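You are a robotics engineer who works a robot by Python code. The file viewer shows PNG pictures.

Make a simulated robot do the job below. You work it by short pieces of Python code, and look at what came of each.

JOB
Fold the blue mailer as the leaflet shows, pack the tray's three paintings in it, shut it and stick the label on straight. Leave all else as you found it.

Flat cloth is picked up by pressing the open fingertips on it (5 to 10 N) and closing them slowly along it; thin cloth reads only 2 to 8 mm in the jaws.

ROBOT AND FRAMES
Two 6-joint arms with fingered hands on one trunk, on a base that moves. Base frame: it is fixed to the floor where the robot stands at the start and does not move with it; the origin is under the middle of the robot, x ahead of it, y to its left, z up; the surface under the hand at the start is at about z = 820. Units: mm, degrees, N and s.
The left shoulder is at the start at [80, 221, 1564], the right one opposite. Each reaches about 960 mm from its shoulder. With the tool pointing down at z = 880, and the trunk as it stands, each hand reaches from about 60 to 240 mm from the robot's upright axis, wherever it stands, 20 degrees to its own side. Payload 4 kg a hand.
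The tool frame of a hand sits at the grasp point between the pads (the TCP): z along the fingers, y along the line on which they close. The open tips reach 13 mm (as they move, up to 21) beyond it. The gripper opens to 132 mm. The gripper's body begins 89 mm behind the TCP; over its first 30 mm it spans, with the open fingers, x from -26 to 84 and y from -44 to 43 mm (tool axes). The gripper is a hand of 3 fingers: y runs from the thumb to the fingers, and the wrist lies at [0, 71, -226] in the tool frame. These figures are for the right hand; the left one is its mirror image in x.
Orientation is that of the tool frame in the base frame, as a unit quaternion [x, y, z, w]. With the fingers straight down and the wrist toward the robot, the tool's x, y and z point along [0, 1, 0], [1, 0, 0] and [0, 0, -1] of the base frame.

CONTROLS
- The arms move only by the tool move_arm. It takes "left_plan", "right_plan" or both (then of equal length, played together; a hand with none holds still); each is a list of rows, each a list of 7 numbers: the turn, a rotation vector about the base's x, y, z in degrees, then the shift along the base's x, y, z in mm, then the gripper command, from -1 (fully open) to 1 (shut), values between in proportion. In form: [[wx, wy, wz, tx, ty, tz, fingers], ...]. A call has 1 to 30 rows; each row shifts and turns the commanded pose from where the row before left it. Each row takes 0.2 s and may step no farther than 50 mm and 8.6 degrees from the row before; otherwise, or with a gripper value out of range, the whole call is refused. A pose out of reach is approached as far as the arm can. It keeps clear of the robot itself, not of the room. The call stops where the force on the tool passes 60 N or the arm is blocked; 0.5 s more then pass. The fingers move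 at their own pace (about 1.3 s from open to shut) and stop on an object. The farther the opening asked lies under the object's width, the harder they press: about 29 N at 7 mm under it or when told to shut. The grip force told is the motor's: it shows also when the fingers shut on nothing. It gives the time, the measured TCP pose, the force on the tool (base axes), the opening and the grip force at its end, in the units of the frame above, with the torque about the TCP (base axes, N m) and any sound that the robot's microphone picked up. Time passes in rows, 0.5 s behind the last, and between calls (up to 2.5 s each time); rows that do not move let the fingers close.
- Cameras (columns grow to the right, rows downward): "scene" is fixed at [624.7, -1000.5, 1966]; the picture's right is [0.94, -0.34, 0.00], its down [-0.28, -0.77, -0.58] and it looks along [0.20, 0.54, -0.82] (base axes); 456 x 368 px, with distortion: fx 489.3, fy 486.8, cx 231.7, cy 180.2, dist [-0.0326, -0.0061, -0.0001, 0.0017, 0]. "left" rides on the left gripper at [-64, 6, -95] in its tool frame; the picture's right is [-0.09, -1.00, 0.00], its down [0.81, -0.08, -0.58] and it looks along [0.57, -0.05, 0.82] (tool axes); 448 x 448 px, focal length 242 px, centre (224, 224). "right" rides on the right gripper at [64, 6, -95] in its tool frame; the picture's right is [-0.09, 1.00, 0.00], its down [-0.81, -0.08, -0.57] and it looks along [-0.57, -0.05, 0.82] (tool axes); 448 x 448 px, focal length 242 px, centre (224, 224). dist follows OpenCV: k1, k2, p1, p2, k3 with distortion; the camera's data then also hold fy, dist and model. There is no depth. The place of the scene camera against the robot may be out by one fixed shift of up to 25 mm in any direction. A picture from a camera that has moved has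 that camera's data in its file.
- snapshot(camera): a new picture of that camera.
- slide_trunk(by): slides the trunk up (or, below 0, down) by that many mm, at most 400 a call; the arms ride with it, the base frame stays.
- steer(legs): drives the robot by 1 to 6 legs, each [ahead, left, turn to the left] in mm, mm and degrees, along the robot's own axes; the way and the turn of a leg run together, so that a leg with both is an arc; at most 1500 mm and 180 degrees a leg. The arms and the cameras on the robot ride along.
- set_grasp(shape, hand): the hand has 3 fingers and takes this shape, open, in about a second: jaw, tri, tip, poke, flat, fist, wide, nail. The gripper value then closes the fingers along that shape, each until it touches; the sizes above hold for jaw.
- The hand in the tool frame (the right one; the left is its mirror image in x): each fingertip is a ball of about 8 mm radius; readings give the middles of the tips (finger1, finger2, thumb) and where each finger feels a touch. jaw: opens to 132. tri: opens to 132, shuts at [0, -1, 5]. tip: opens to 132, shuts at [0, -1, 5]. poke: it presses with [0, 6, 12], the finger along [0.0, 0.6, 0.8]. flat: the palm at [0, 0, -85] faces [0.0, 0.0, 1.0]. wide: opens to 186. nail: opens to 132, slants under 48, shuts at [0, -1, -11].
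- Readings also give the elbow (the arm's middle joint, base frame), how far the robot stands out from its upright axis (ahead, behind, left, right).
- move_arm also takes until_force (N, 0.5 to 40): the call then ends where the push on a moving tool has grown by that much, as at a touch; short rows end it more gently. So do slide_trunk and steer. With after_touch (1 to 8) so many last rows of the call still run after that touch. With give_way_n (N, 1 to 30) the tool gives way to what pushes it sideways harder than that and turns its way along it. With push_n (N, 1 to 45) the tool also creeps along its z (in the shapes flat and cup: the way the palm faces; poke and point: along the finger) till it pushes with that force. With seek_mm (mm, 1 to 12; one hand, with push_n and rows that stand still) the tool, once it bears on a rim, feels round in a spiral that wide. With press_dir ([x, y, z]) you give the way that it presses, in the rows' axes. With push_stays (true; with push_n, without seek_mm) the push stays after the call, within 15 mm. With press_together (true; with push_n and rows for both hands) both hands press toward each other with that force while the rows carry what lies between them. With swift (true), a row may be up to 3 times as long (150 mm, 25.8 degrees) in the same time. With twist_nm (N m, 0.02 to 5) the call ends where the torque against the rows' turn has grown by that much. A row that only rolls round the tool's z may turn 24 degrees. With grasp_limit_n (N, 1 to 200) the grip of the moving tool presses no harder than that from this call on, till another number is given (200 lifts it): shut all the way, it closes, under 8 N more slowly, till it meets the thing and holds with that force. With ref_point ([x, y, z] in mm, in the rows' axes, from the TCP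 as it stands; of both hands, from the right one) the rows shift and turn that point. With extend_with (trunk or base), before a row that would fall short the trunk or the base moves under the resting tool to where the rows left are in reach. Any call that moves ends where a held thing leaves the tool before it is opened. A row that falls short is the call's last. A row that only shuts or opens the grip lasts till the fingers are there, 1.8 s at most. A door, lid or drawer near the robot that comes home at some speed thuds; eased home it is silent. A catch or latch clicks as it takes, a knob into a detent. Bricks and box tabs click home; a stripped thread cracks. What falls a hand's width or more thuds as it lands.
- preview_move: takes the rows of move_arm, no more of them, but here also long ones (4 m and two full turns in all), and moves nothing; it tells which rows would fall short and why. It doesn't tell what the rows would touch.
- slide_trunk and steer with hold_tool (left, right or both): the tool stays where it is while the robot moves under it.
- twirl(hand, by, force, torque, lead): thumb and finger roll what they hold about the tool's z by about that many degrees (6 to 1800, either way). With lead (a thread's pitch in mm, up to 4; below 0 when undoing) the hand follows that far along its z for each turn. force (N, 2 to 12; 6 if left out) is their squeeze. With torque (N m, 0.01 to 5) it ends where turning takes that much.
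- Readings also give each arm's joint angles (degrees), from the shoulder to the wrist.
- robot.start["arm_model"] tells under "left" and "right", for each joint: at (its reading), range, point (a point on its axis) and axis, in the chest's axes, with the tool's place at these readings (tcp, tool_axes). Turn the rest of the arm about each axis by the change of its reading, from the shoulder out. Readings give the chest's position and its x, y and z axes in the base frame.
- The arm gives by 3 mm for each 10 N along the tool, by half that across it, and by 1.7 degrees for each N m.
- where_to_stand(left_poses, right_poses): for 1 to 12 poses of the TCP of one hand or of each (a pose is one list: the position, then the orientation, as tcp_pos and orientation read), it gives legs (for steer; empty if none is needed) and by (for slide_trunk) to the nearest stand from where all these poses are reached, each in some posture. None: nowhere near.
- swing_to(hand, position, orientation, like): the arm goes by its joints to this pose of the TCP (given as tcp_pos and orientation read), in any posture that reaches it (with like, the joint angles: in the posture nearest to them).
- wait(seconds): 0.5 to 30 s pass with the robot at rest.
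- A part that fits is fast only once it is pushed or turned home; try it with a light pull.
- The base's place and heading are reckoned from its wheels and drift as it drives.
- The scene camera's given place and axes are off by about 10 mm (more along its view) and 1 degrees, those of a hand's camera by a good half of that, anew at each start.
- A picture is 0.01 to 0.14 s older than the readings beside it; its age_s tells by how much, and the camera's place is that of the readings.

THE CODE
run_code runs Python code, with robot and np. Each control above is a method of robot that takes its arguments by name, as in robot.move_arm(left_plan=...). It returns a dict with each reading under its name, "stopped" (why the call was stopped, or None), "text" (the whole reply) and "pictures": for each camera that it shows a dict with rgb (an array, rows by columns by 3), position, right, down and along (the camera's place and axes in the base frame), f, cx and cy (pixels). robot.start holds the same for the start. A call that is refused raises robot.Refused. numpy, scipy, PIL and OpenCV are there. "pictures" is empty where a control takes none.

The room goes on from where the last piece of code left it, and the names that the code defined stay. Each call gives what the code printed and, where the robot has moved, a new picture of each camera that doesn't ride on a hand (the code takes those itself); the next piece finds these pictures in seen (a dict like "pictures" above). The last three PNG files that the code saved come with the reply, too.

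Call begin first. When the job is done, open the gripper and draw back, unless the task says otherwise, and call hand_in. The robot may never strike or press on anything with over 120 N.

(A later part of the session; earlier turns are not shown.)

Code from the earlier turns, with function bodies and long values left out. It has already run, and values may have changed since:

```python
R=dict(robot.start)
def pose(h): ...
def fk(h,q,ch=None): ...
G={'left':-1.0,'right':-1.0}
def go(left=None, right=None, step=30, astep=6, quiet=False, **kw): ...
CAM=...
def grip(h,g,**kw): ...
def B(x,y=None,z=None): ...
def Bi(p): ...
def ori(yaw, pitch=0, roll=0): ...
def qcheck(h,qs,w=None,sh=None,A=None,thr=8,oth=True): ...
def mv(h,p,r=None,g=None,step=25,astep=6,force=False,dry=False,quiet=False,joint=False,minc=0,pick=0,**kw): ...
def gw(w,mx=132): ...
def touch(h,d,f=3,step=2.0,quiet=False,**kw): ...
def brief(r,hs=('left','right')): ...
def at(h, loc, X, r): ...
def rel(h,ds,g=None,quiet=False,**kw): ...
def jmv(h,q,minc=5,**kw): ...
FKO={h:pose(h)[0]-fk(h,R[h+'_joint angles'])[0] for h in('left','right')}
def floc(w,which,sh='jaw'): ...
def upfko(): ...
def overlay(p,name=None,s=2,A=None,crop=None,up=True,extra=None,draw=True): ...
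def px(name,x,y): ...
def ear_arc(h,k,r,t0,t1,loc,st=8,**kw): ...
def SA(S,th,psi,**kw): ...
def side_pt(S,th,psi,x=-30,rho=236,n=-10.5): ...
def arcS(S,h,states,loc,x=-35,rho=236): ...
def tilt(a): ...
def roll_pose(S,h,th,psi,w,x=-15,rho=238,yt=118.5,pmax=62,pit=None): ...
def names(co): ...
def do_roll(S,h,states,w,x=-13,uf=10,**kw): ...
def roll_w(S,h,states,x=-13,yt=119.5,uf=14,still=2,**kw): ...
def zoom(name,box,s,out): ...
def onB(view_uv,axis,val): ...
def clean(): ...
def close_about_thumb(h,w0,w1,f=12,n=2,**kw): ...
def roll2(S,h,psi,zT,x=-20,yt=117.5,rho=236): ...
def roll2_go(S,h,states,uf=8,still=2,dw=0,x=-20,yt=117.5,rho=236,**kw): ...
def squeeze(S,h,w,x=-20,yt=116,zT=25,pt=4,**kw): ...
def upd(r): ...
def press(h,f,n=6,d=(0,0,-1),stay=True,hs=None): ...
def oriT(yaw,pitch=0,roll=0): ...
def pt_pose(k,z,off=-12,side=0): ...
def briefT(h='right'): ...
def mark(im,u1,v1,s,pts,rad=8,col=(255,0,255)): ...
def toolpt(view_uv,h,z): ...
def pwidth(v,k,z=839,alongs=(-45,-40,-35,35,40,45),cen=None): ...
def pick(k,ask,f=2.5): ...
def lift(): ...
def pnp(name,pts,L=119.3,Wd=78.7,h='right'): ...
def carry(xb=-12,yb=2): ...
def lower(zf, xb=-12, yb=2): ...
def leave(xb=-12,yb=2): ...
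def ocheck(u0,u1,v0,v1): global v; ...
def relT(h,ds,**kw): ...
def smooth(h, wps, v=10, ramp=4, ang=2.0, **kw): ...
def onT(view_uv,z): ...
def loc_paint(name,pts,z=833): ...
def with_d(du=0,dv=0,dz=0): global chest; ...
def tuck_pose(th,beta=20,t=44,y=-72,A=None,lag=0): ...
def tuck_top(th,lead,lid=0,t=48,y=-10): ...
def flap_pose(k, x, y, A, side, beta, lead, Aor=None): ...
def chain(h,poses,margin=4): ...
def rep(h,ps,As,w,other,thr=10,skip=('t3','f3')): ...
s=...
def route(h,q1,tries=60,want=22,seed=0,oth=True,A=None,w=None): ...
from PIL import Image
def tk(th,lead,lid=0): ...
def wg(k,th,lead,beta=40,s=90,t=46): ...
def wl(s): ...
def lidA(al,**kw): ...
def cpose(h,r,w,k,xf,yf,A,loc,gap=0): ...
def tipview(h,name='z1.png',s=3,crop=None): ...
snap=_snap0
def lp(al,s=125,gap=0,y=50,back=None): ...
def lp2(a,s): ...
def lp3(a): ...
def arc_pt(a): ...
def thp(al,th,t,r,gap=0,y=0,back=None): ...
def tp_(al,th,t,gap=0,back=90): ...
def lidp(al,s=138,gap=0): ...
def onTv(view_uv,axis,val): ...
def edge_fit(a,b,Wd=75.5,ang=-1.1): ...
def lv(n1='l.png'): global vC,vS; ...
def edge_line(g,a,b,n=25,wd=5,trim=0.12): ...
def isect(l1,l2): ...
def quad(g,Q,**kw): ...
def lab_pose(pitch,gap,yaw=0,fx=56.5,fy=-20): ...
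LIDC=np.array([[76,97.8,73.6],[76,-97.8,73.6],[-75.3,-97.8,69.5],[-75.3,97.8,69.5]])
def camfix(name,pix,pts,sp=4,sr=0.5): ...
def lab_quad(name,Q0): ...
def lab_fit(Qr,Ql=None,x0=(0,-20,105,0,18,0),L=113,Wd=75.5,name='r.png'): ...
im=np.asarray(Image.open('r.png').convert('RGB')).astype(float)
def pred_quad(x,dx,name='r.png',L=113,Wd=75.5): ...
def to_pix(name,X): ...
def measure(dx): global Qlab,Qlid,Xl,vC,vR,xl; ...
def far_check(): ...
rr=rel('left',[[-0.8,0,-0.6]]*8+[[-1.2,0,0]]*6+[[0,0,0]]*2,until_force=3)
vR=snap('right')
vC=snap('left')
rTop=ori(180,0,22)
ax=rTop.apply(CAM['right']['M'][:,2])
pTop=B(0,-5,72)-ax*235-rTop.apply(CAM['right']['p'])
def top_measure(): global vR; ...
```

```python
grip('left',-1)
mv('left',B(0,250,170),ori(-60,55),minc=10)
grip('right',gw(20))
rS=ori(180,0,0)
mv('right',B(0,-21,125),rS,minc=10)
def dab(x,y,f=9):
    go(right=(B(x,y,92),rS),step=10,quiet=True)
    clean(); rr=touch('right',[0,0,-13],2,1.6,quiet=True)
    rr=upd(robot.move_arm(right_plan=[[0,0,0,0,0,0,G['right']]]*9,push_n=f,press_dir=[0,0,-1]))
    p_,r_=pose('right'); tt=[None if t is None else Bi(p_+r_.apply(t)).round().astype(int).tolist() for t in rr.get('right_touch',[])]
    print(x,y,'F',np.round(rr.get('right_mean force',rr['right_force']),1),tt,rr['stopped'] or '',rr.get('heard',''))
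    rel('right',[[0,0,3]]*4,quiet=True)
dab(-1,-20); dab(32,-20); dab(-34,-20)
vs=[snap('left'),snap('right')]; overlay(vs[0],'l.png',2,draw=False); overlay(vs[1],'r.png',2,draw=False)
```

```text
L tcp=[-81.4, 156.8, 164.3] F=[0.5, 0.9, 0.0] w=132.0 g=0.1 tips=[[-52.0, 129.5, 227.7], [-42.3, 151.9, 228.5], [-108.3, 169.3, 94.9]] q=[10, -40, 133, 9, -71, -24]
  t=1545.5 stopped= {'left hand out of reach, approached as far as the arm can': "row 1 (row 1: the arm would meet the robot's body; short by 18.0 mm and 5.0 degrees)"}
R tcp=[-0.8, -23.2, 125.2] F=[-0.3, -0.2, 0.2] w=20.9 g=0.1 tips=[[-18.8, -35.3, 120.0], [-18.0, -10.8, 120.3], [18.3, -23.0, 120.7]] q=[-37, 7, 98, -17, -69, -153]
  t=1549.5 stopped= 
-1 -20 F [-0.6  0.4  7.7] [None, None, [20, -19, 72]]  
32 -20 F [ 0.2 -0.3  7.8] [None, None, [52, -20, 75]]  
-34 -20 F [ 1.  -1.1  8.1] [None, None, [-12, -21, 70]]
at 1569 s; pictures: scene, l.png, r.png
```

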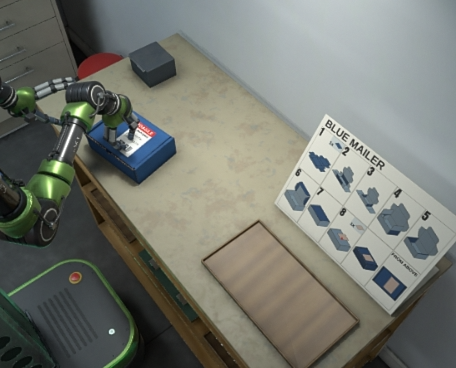

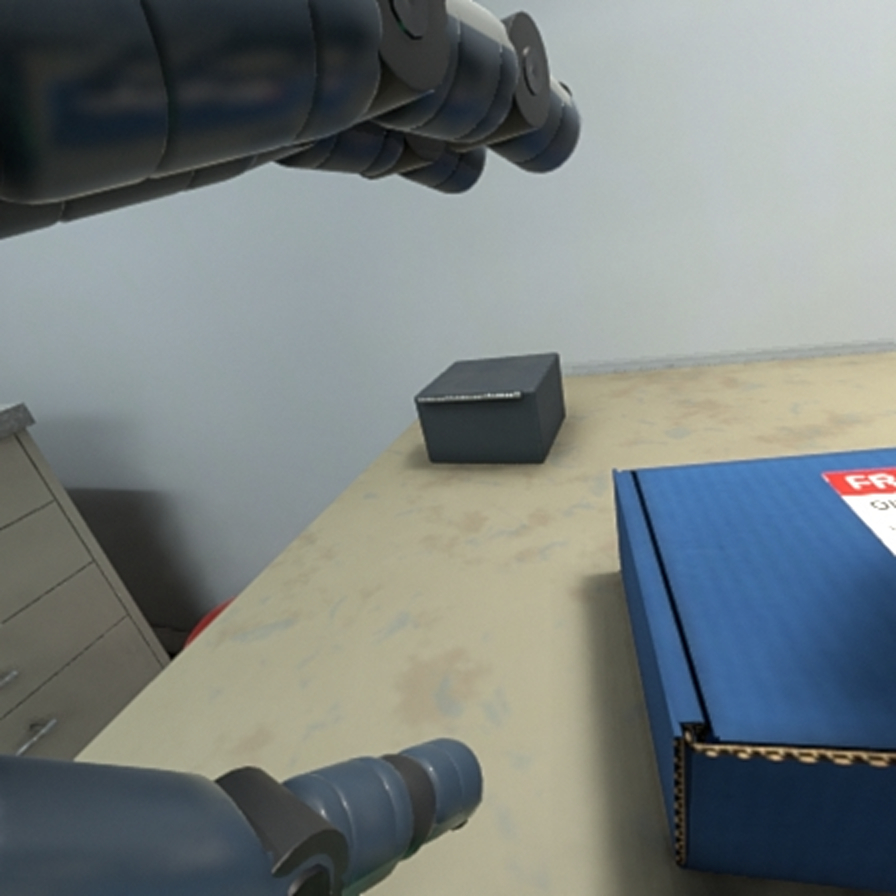

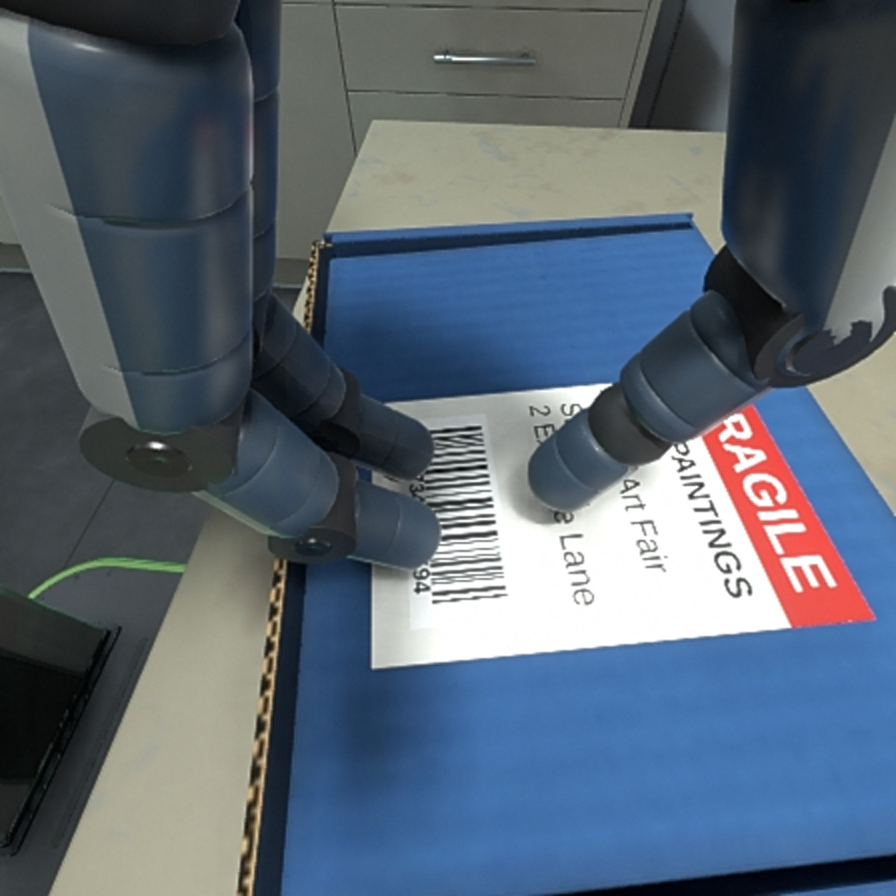

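```python
q0=np.array(R['left_joint angles']); qa=q0.copy(); qa[1]+=18; qa[3]-=12; qa[0]+=6
print(qcheck('left',[q0+(qa-q0)*s for s in np.linspace(0,1,8)],thr=40), Bi(fk('left',qa)[0]+FKO['left']).round())
rr=jmv('left',qa,minc=15)
rr=mv('left',B(0,260,170),ori(-70,55),minc=15)
rS=ori(180,-12,0)
def dab2(x,y,f=9):
    zl=71.3+x*0.027
    go(right=(at('right',floc(20,'f'),[x,y,zl+19],rS),rS),step=12,quiet=True)
    clean(); rr=touch('right',[0,0,-15],2,1.8,quiet=True)
    rr=upd(robot.move_arm(right_plan=[[0,0,0,0,0,0,G['right']]]*9,push_n=f,press_dir=[0,0,-1]))
    p_,r_=pose('right'); tt=[None if t is None else Bi(p_+r_.apply(t)).round().astype(int).tolist() for t in rr.get('right_touch',[])]
    print(x,y,'F',np.round(rr.get('right_mean force',rr['right_force']),1),tt,rr['stopped'] or '',rr.get('heard',''))
    rel('right',[[0,0,4]]*4,quiet=True)
for x,y in ((0,-20),(0,-2),(0,-38),(-25,-38),(-25,-2)): dab2(x,y)
```

```text
{'other': (61, 'f3', 'cam')} [ 48. 196. 169.]
L tcp=[-60.6, 161.4, 163.6] F=[0.2, -0.2, -0.1] w=132.0 g=0.1 tips=[[-31.4, 134.6, 227.3], [-22.1, 157.2, 228.3], [-86.9, 173.4, 93.9]] q=[11, -37, 131, 9, -71, -24]
  t=1569.7 stopped= {'left hand out of reach, approached as far as the arm can': "row 1 (row 1: the arm would meet the robot's body; short by 5.0 mm and 0.0 degrees)"}
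L tcp=[-61.7, 160.4, 163.9] F=[-0.2, 0.3, 0.1] w=132.0 g=0.1 tips=[[-32.5, 133.7, 227.6], [-23.2, 156.2, 228.6], [-88.0, 172.4, 94.2]] q=[11, -37, 131, 9, -71, -24]
  t=1570.0 stopped= {'left hand out of reach, approached as far as the arm can': "row 1 (row 1: the arm would meet the robot's body; short by 13.0 mm and 5.0 degrees)"}
0 -20 F [-1.5 -2.1  8.8] [[5, -32, 72], [4, -9, 72], None]  
0 -2 F [-1.  -2.2  8.6] [[1, -13, 72], [2, 10, 71], None]  
0 -38 F [-1.2 -2.6  8.4] [[1, -50, 72], [1, -27, 73], None]  
-25 -38 F [-1.  -2.4  8.5] [[-23, -50, 72], [-23, -27, 72], None]  
-25 -2 F [-1.4 -1.8  8.8] [[-21, -17, 72], [-22, 7, 71], None]
at 1604 s; pictures: scene
```

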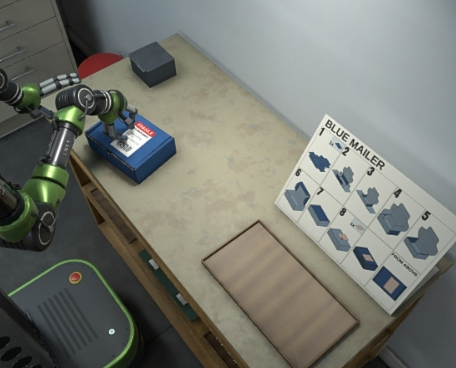

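```python
import inspect
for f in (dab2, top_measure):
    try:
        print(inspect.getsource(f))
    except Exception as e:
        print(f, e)
print(Bi(*pose('right')[0]) if True else None)
```

```text
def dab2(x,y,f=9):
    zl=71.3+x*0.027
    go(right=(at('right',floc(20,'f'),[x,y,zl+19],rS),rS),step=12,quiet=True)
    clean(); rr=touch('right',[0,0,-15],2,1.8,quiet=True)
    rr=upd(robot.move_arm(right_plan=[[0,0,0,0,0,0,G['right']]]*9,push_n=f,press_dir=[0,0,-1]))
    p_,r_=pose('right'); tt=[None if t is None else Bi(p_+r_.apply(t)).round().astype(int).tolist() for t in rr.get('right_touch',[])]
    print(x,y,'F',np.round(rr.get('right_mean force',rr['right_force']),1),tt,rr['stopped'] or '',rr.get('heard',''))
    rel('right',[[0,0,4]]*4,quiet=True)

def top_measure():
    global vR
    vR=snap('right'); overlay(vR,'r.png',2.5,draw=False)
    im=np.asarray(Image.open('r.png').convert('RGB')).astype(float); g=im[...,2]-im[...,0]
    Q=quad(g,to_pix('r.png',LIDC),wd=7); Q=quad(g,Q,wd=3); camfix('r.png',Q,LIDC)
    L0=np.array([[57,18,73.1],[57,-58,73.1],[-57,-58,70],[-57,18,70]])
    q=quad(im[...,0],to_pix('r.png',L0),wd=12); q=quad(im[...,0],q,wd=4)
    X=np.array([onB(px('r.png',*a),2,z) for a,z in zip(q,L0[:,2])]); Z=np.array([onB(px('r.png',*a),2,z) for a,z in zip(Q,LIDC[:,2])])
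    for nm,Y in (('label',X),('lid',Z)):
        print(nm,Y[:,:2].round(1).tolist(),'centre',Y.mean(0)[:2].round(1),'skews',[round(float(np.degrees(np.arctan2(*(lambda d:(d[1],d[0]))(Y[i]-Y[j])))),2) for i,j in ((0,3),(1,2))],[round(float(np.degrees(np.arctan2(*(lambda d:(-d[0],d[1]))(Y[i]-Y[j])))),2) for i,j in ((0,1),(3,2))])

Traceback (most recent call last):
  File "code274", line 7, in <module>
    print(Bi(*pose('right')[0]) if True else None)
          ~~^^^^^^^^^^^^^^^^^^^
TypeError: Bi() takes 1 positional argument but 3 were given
at 1604 s; pictures: none, as the robot has not moved
```

```python
print(Bi(pose('right')[0]).round(1))
for xy in [(-50,-2),(-50,-20),(-50,-38)]:
    dab2(*xy)
```

```text
[-10.1  -3.6 100.9]
-50 -2 F [-1.2 -2.3  8.4] [[-47, -13, 71], [-47, 11, 71], None]  
-50 -20 F [-0.8 -1.5  8.4] [[-47, -31, 70], [-47, -7, 71], None]  
-50 -38 F [-0.9 -2.2  7.8] [[-47, -48, 71], [-48, -24, 69], None]
at 1624 s; pictures: scene
```

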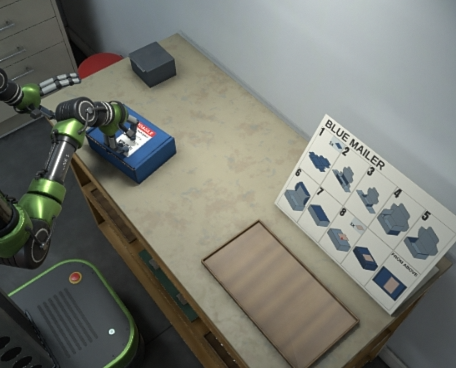

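```python
for xy in [(-25,-20),(24,-38),(24,-2),(46,-2),(46,-20),(46,-38)]:
    dab2(*xy)
```

```text
-25 -20 F [-1.4 -2.3  8.4] [[-23, -30, 72], [-23, -7, 72], None]  
24 -38 F [-1.1 -1.6  8.4] [[27, -50, 73], [26, -26, 74], None]  
24 -2 F [-0.9 -2.4  8.5] [[25, -13, 71], [24, 9, 71], None]  
46 -2 F [-2. -2.  8.] [[49, -13, 73], [49, 11, 73], None]  
46 -20 F [-1.4 -1.6  8.3] [[49, -30, 73], [46, -8, 74], None]  
46 -38 F [-1.  -2.2  8.4] [[48, -49, 73], [48, -26, 74], None]
at 1663 s; pictures: scene
```

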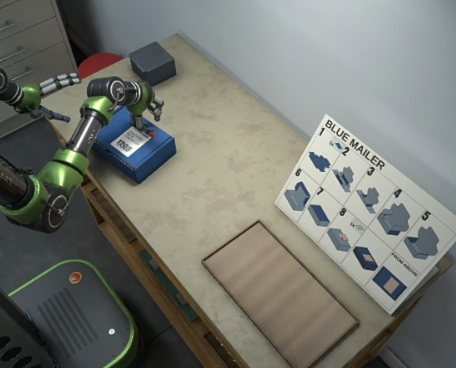

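```python
rel('right',[[0,0,15]]*4,quiet=True)
grip('right',-1)
print(Bi(pose('right')[0]).round(1), Bi(pTop).round(1))
mv('right',pTop,rTop)
top_measure()
```

```text
[ 62.1 -38.6 161.9] [ -7.6 -34.8 187.5]
R tcp=[-12.7, -34.1, 188.4] F=[-0.5, -0.3, 0.3] w=132.1 g=0.1 tips=[[-87.3, -47.8, 188.6], [-86.8, -24.5, 179.1], [61.7, -36.2, 184.4]] q=[-46, 13, 99, -37, -86, -159]
  t=1666.9 stopped= 
r.png camfix [ 1.24 -0.25  0.58  0.07 -0.25  0.07] res px [-0.3  0.1  0.1  0.2  0.2 -0.1  0.  -0.2]
label [[56.7, 18.3], [56.0, -58.7], [-59.0, -57.8], [-58.5, 19.0]] centre [ -1.2 -19.8] skews [-0.33, -0.4] [-0.5, -0.38]
lid [[75.7, 97.7], [76.0, -98.0], [-75.2, -97.7], [-75.3, 98.1]] centre [0.3 0. ] skews [-0.11, -0.09] [0.09, 0.04]
at 1667 s; pictures: scene, r.png
```

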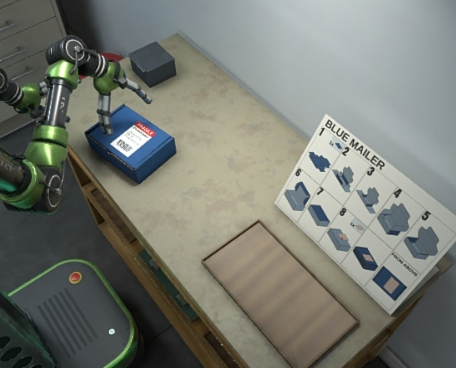

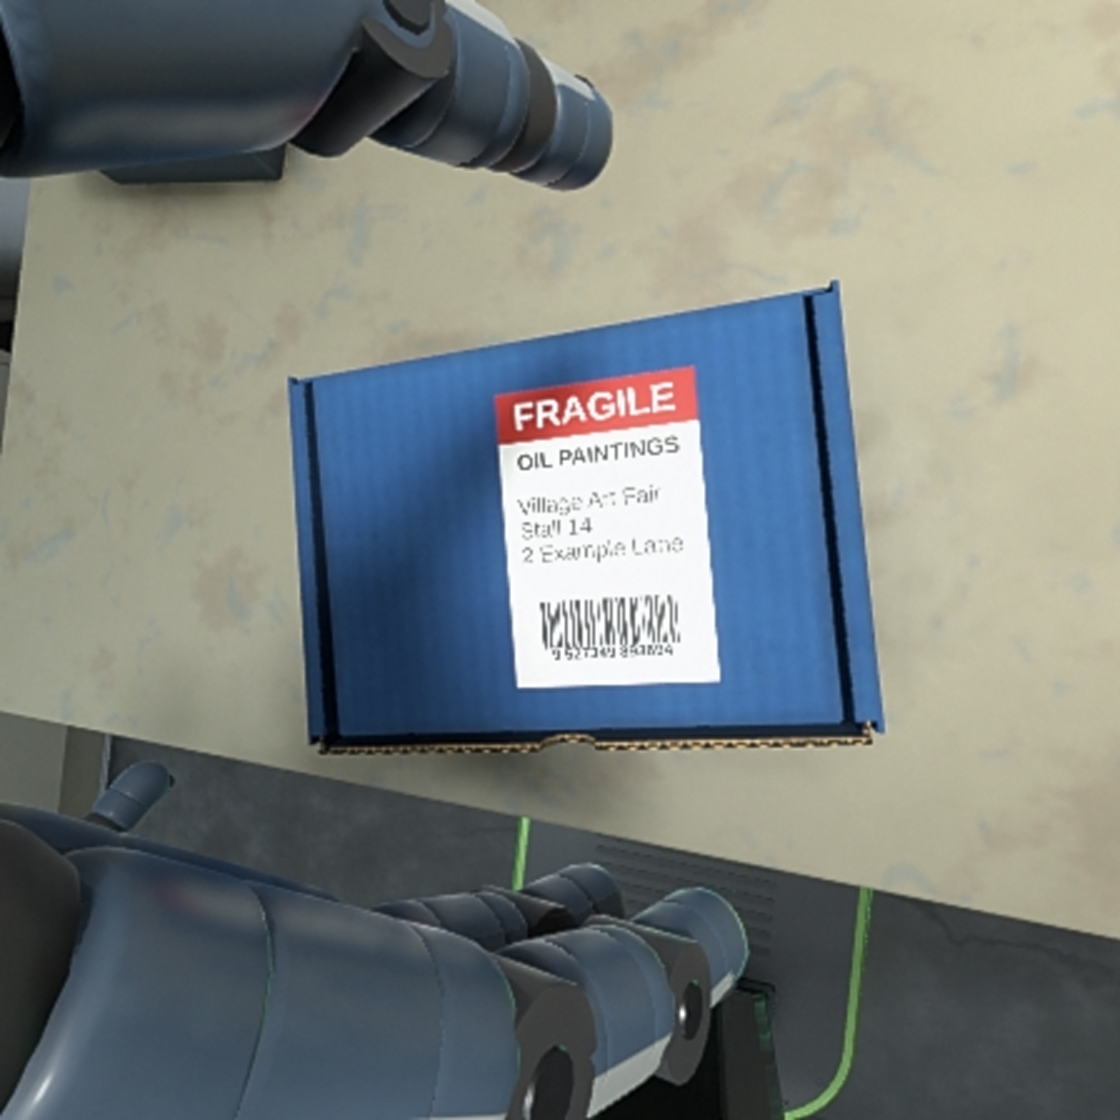

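```python
rel('right',[[0,0,20]]*2,quiet=True)
print(mv('right',B(-30,-250,230),ori(20,50),dry=True))
vL=snap('left'); overlay(vL,'l.png',2.5,draw=False)
```

```text
joint clear: {} [   4.   -6.  127.    6. -113.  -32.]
None
at 1668 s; pictures: scene, l.png
```

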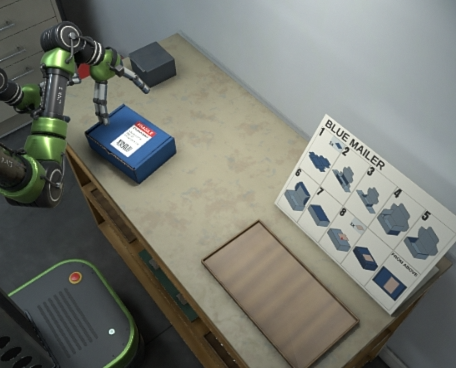

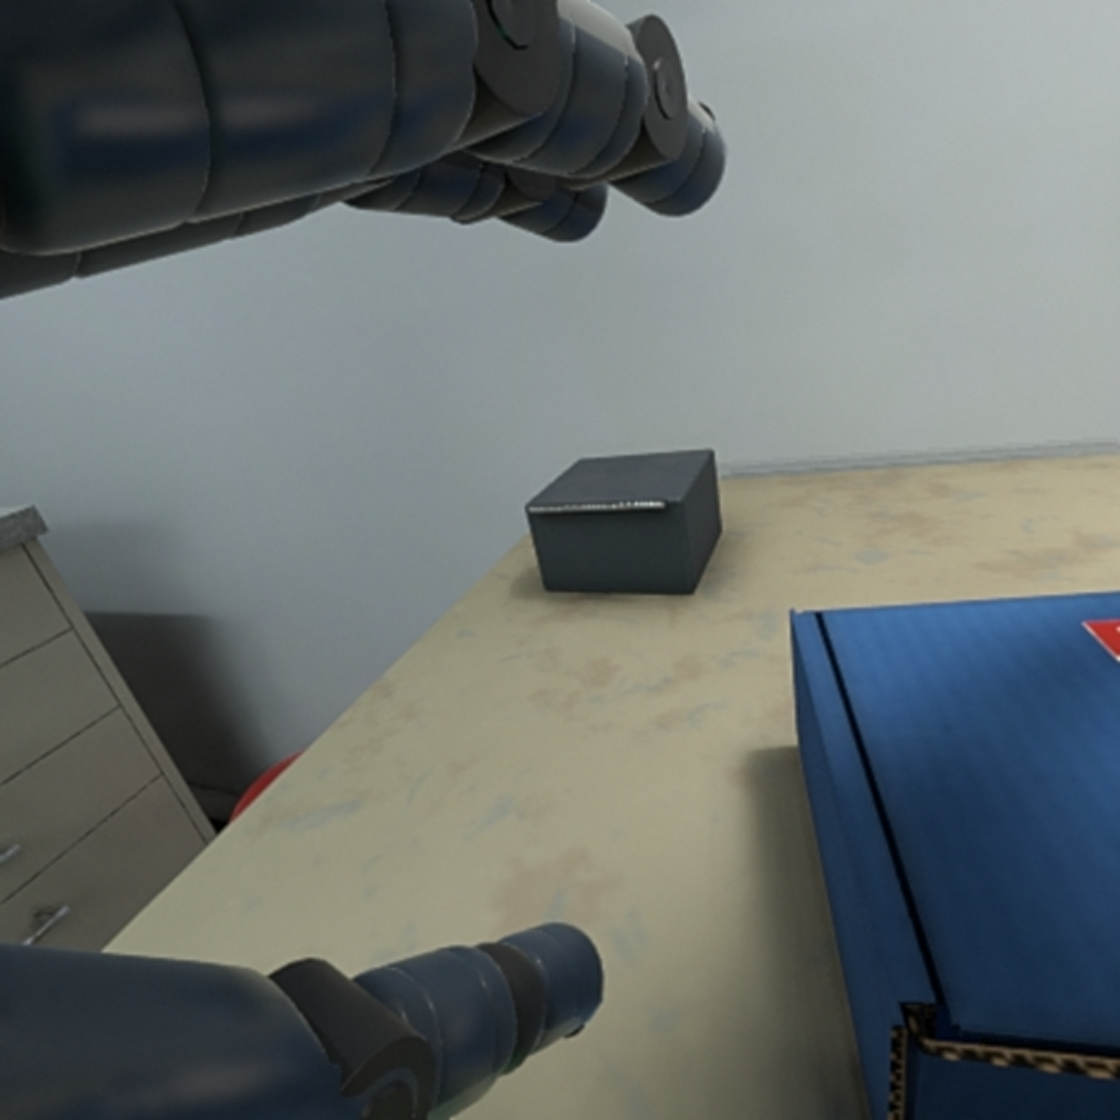

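```python
mv('right',B(-30,-250,230),ori(20,50))
vR=snap('right'); overlay(vR,'r.png',2.5,draw=False)
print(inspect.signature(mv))
```

```text
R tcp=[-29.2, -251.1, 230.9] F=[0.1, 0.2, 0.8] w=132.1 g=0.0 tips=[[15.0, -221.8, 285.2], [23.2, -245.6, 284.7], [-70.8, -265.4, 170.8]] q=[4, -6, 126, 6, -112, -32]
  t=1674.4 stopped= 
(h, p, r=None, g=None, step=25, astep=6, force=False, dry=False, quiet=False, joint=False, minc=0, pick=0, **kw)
at 1674 s; pictures: scene, r.png
```

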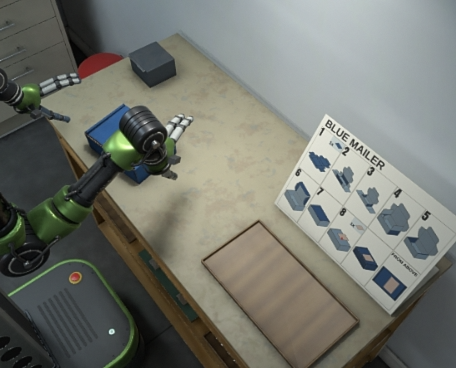

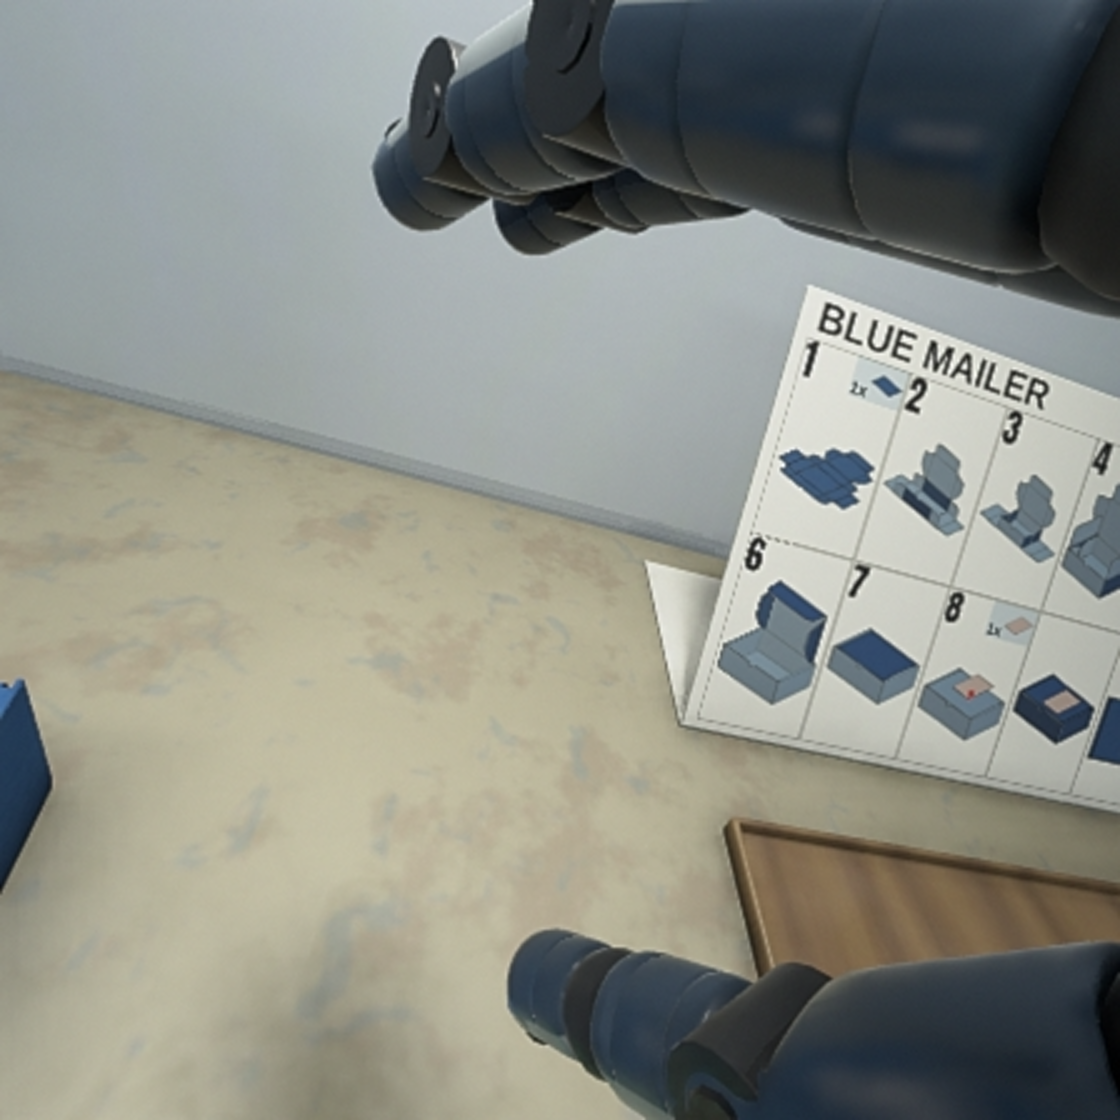

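```python
mv('right',B(-40,-250,180),ori(90,50))
rr=upd(robot.wait(seconds=10))
print(rr.get('heard',''))
vR=snap('right'); overlay(vR,'r.png',2.5,draw=False)
```

```text
R tcp=[-41.4, -251.2, 180.1] F=[0.2, 0.7, -0.3] w=132.1 g=0.0 tips=[[-54.1, -199.4, 234.1], [-28.9, -199.7, 233.6], [-41.9, -295.7, 120.3]] q=[11, 11, 98, 10, -113, -108]
  t=1677.6 stopped=
at 1688 s; pictures: scene, r.png
```

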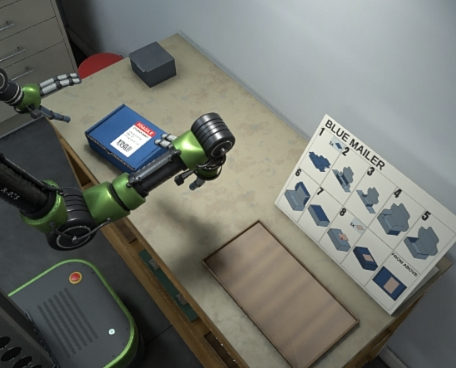

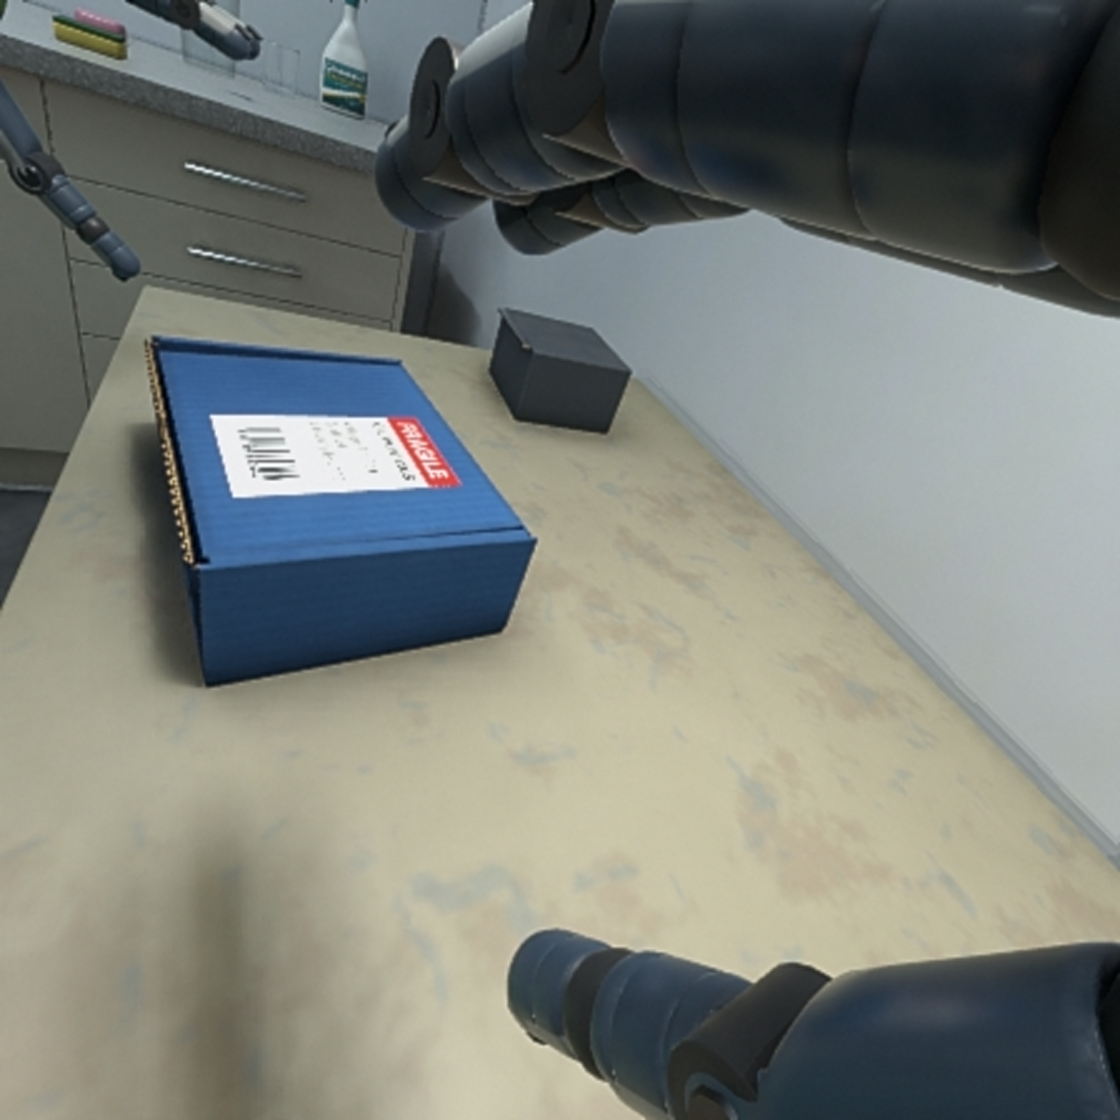

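```python
mv('right',B(-40,-280,220),ori(40,50))
rr=upd(robot.slide_trunk(by=95))
print(rr['text'][:1500])
upfko()
for h in ('left','right'):
    print(h,Bi(pose(h)[0]).round())
```

```text
Traceback (most recent call last):
  File "code281", line 1, in <module>
    mv('right',B(-40,-280,220),ori(40,50))
    ~~^^^^^^^^^^^^^^^^^^^^^^^^^^^^^^^^^^^^
  File "code31", line 35, in mv
    if not o: raise Exception('unreachable')
              ^^^^^^^^^^^^^^^^^^^^^^^^^^^^^^
Exception: unreachable
at 1688 s; pictures: none, as the robot has not moved
```

```python
mv('right',B(-30,-250,230),ori(20,50))
rr=upd(robot.slide_trunk(by=95))
print(rr['text'][:1500])
upfko()
for h in ('left','right'):
    print(h,Bi(pose(h)[0]).round())
```

```text
R tcp=[-29.9, -251.7, 230.1] F=[-0.1, 0.3, -0.3] w=132.1 g=0.1 tips=[[14.7, -222.5, 284.1], [23.1, -246.2, 283.4], [-72.1, -266.0, 170.4]] q=[4, -6, 126, 6, -113, -32]
  t=1690.8 stopped= 
clock: 1692.5
left_tcp_pos: [522.7, 107.9, 1078.8]
left_orientation: [0.56, 0.637, 0.404, 0.344]
left_force: [0.6, -0.5, 0.1]
left_wrist_torque: [-0.02, 0.03, -0.01]
left_grip_width: 132.0
left_grasp_force: 0.1
left_shape: jaw
left_fingertips: [[-13.0, 73.7, 5.4], [11.4, 74.3, 5.3], [0.3, -75.3, 4.5]]
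left_joint angles: [11.0, -37.0, 0.0, 131.3, 8.6, -71.7, -23.4]
left_elbow: [52.6, -87.4, 1253.8]
right_tcp_pos: [754.1, -232.6, 1143.9]
right_orientation: [0.313, 0.851, 0.396, 0.144]
right_force: [0.8, -0.1, -0.8]
right_wrist_torque: [0.01, 0.0, 0.0]
right_grip_width: 132.1
right_grasp_force: 0.1
right_shape: jaw
right_fingertips: [[12.5, 74.7, 4.9], [-12.7, 74.1, 5.0], [0.7, -74.4, 4.5]]
right_joint angles: [4.2, -5.4, 0.0, 126.7, 6.3, -113.2, -32.1]
right_elbow: [368.7, -410.0, 1198.9]
trunk travel left (down, up): [-831.0, 9.0]
robot x, y, heading: [217.1, -224.9, 19.0]
stands out: [567.0, 290.0, 305.0, 298.0]
chest position: [220.8, -228.0, 1575.4]
chest axes: [[0.9457, 0.325, -0.0007], [-0.325, 0.9457, 0.0001], [0.0007, 0.0001, 1.0]]
left [-62. 160. 259.]
right [ -30. -251.  324.]
at 1693 s; pictures: scene
```

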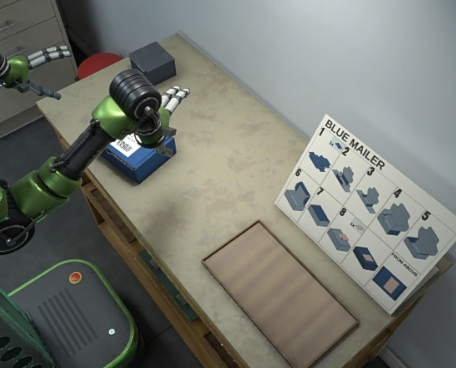

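```python
mv('right',B(-40,-250,275),ori(90,50))
s=robot.snapshot(camera='scene')['pictures']['scene']['rgb']
s0=robot.start['pictures']['scene']['rgb']
im=Image.fromarray(np.hstack([s0,s])); im=im.resize((im.width*2,im.height*2),Image.LANCZOS); im.save('cmp.png')
```

```text
Traceback (most recent call last):
  File "code283", line 1, in <module>
    mv('right',B(-40,-250,275),ori(90,50))
    ~~^^^^^^^^^^^^^^^^^^^^^^^^^^^^^^^^^^^^
  File "code31", line 35, in mv
    if not o: raise Exception('unreachable')
              ^^^^^^^^^^^^^^^^^^^^^^^^^^^^^^
Exception: unreachable
at 1693 s; pictures: none, as the robot has not moved
```

```python
d=(B(0,-20,0)-B(0,0,0))
rows=[[0,0,0,float(d[0]),float(d[1]),0,-1]]*6
pv=robot.preview_move(right_plan=rows); print(pv['text'][:600])
s=robot.snapshot(camera='scene')['pictures']['scene']['rgb']
s0=robot.start['pictures']['scene']['rgb']
im=Image.fromarray(np.hstack([s0,s])); im=im.resize((im.width*2,im.height*2),Image.LANCZOS); im.save('cmp.png')
```

```text
every row is in reach
right fingertips at the last pose, as now bent (base frame): [[837.0, -290.0, 1198.0], [855.0, -305.0, 1198.0], [784.0, -371.0, 1084.0]]
at 1693 s; pictures: scene, cmp.png
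```

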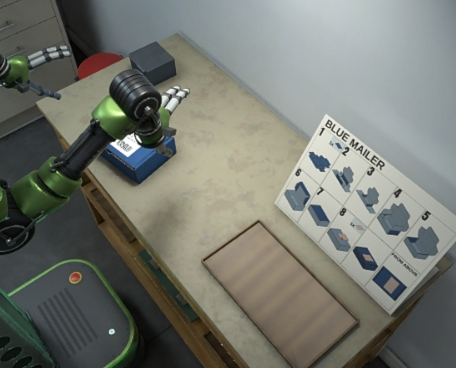

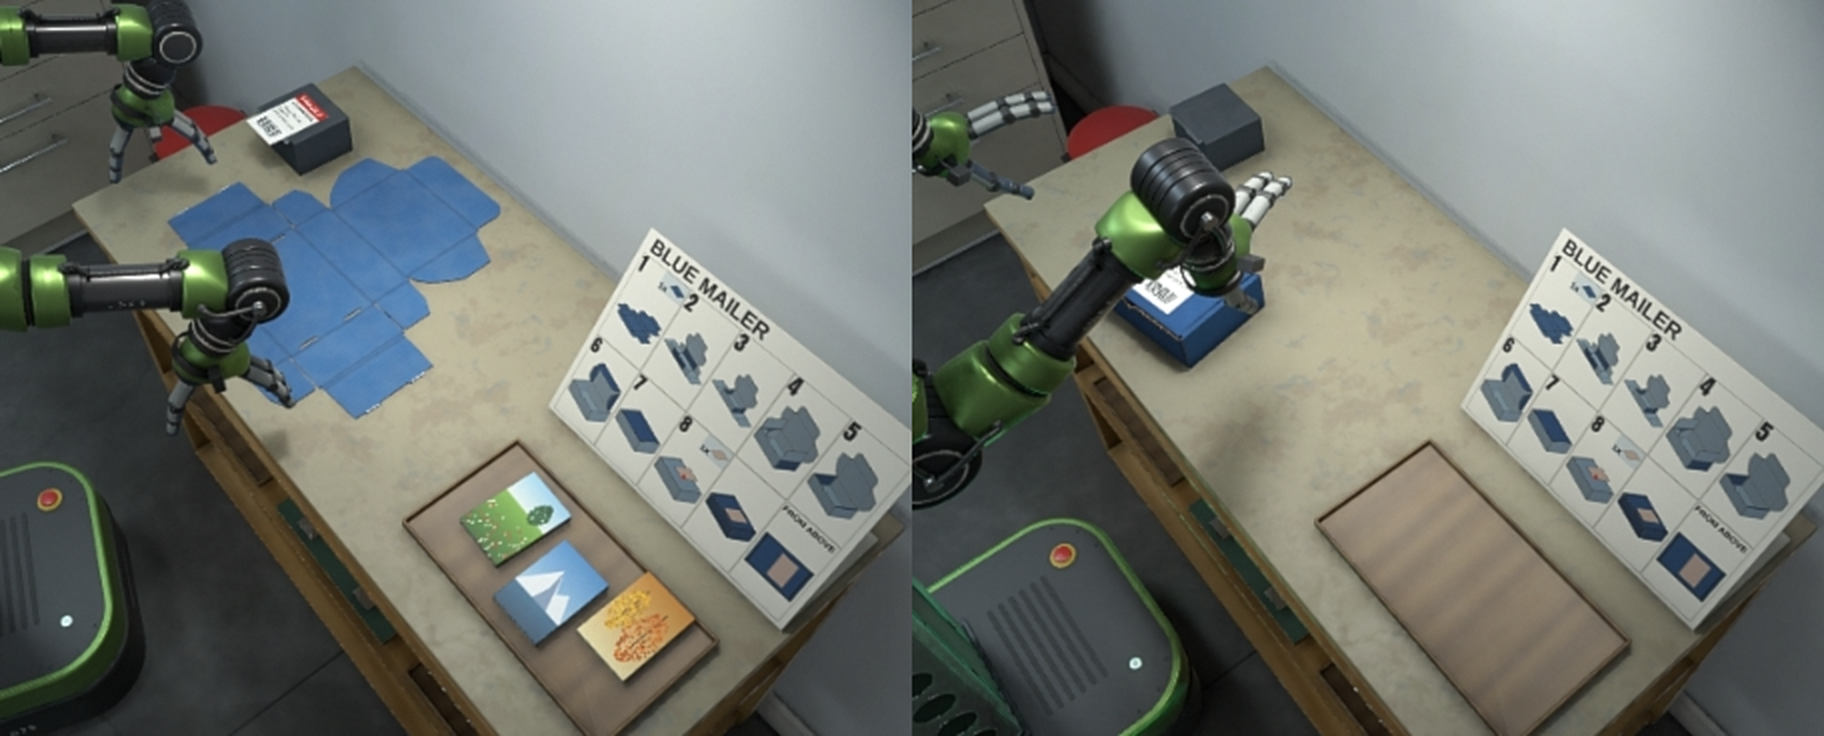

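```python
rr=upd(robot.move_arm(right_plan=rows)); print(rr['stopped'],rr.get('heard',''))
rr=upd(robot.wait(seconds=3))
s=robot.snapshot(camera='scene')['pictures']['scene']['rgb']
Image.fromarray(s[20:220,30:260]).resize((1150,1000),Image.LANCZOS).save('fin.png')
```

```text
None
at 1697 s; pictures: scene, fin.png
```

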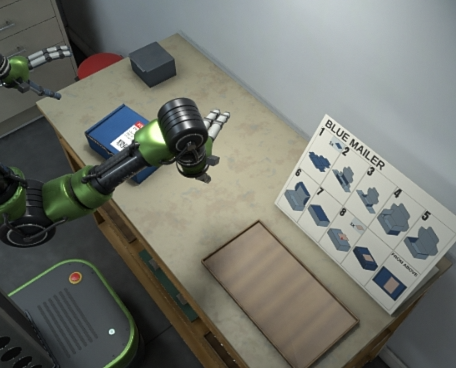

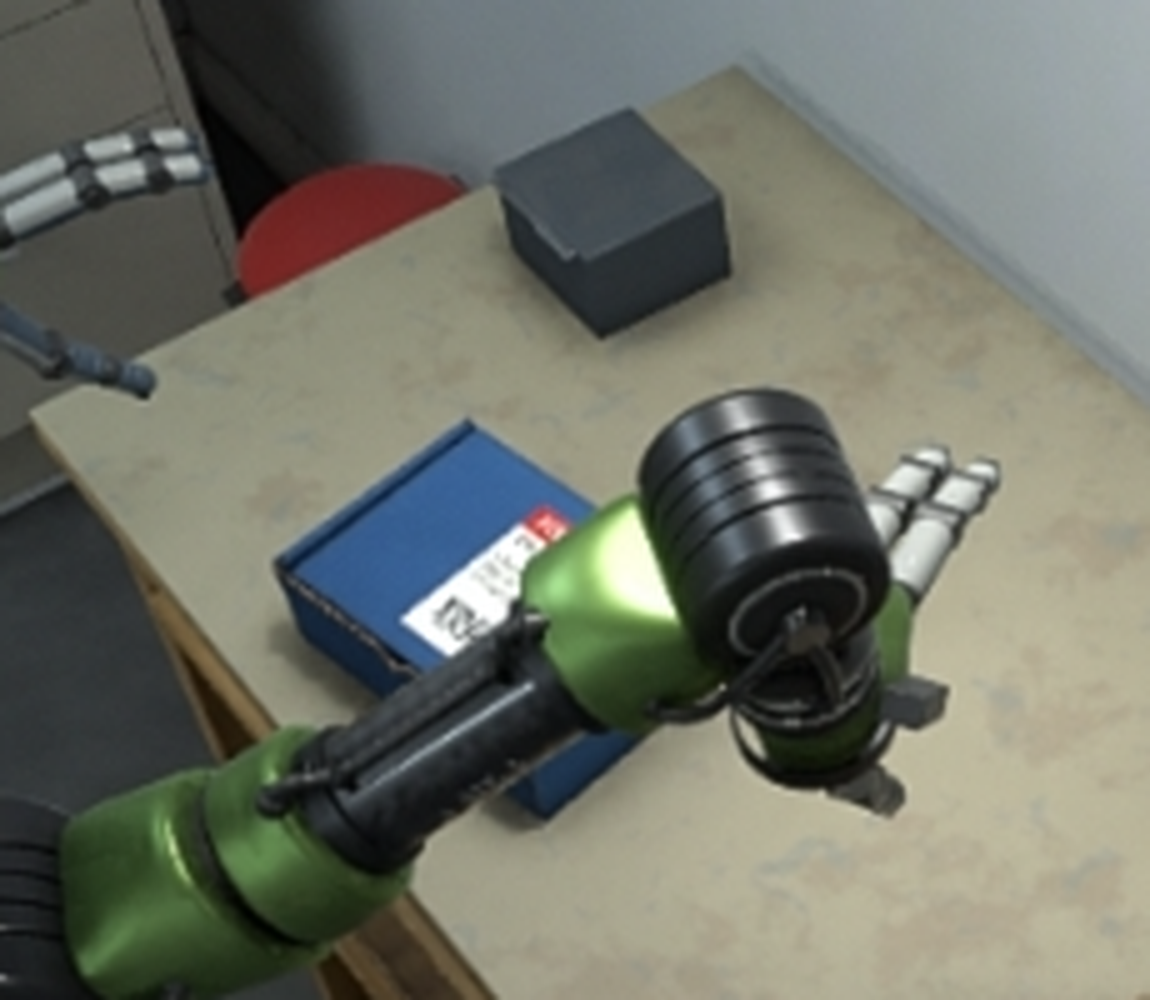

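Request:
hand_in()

```text
Handed in.
```

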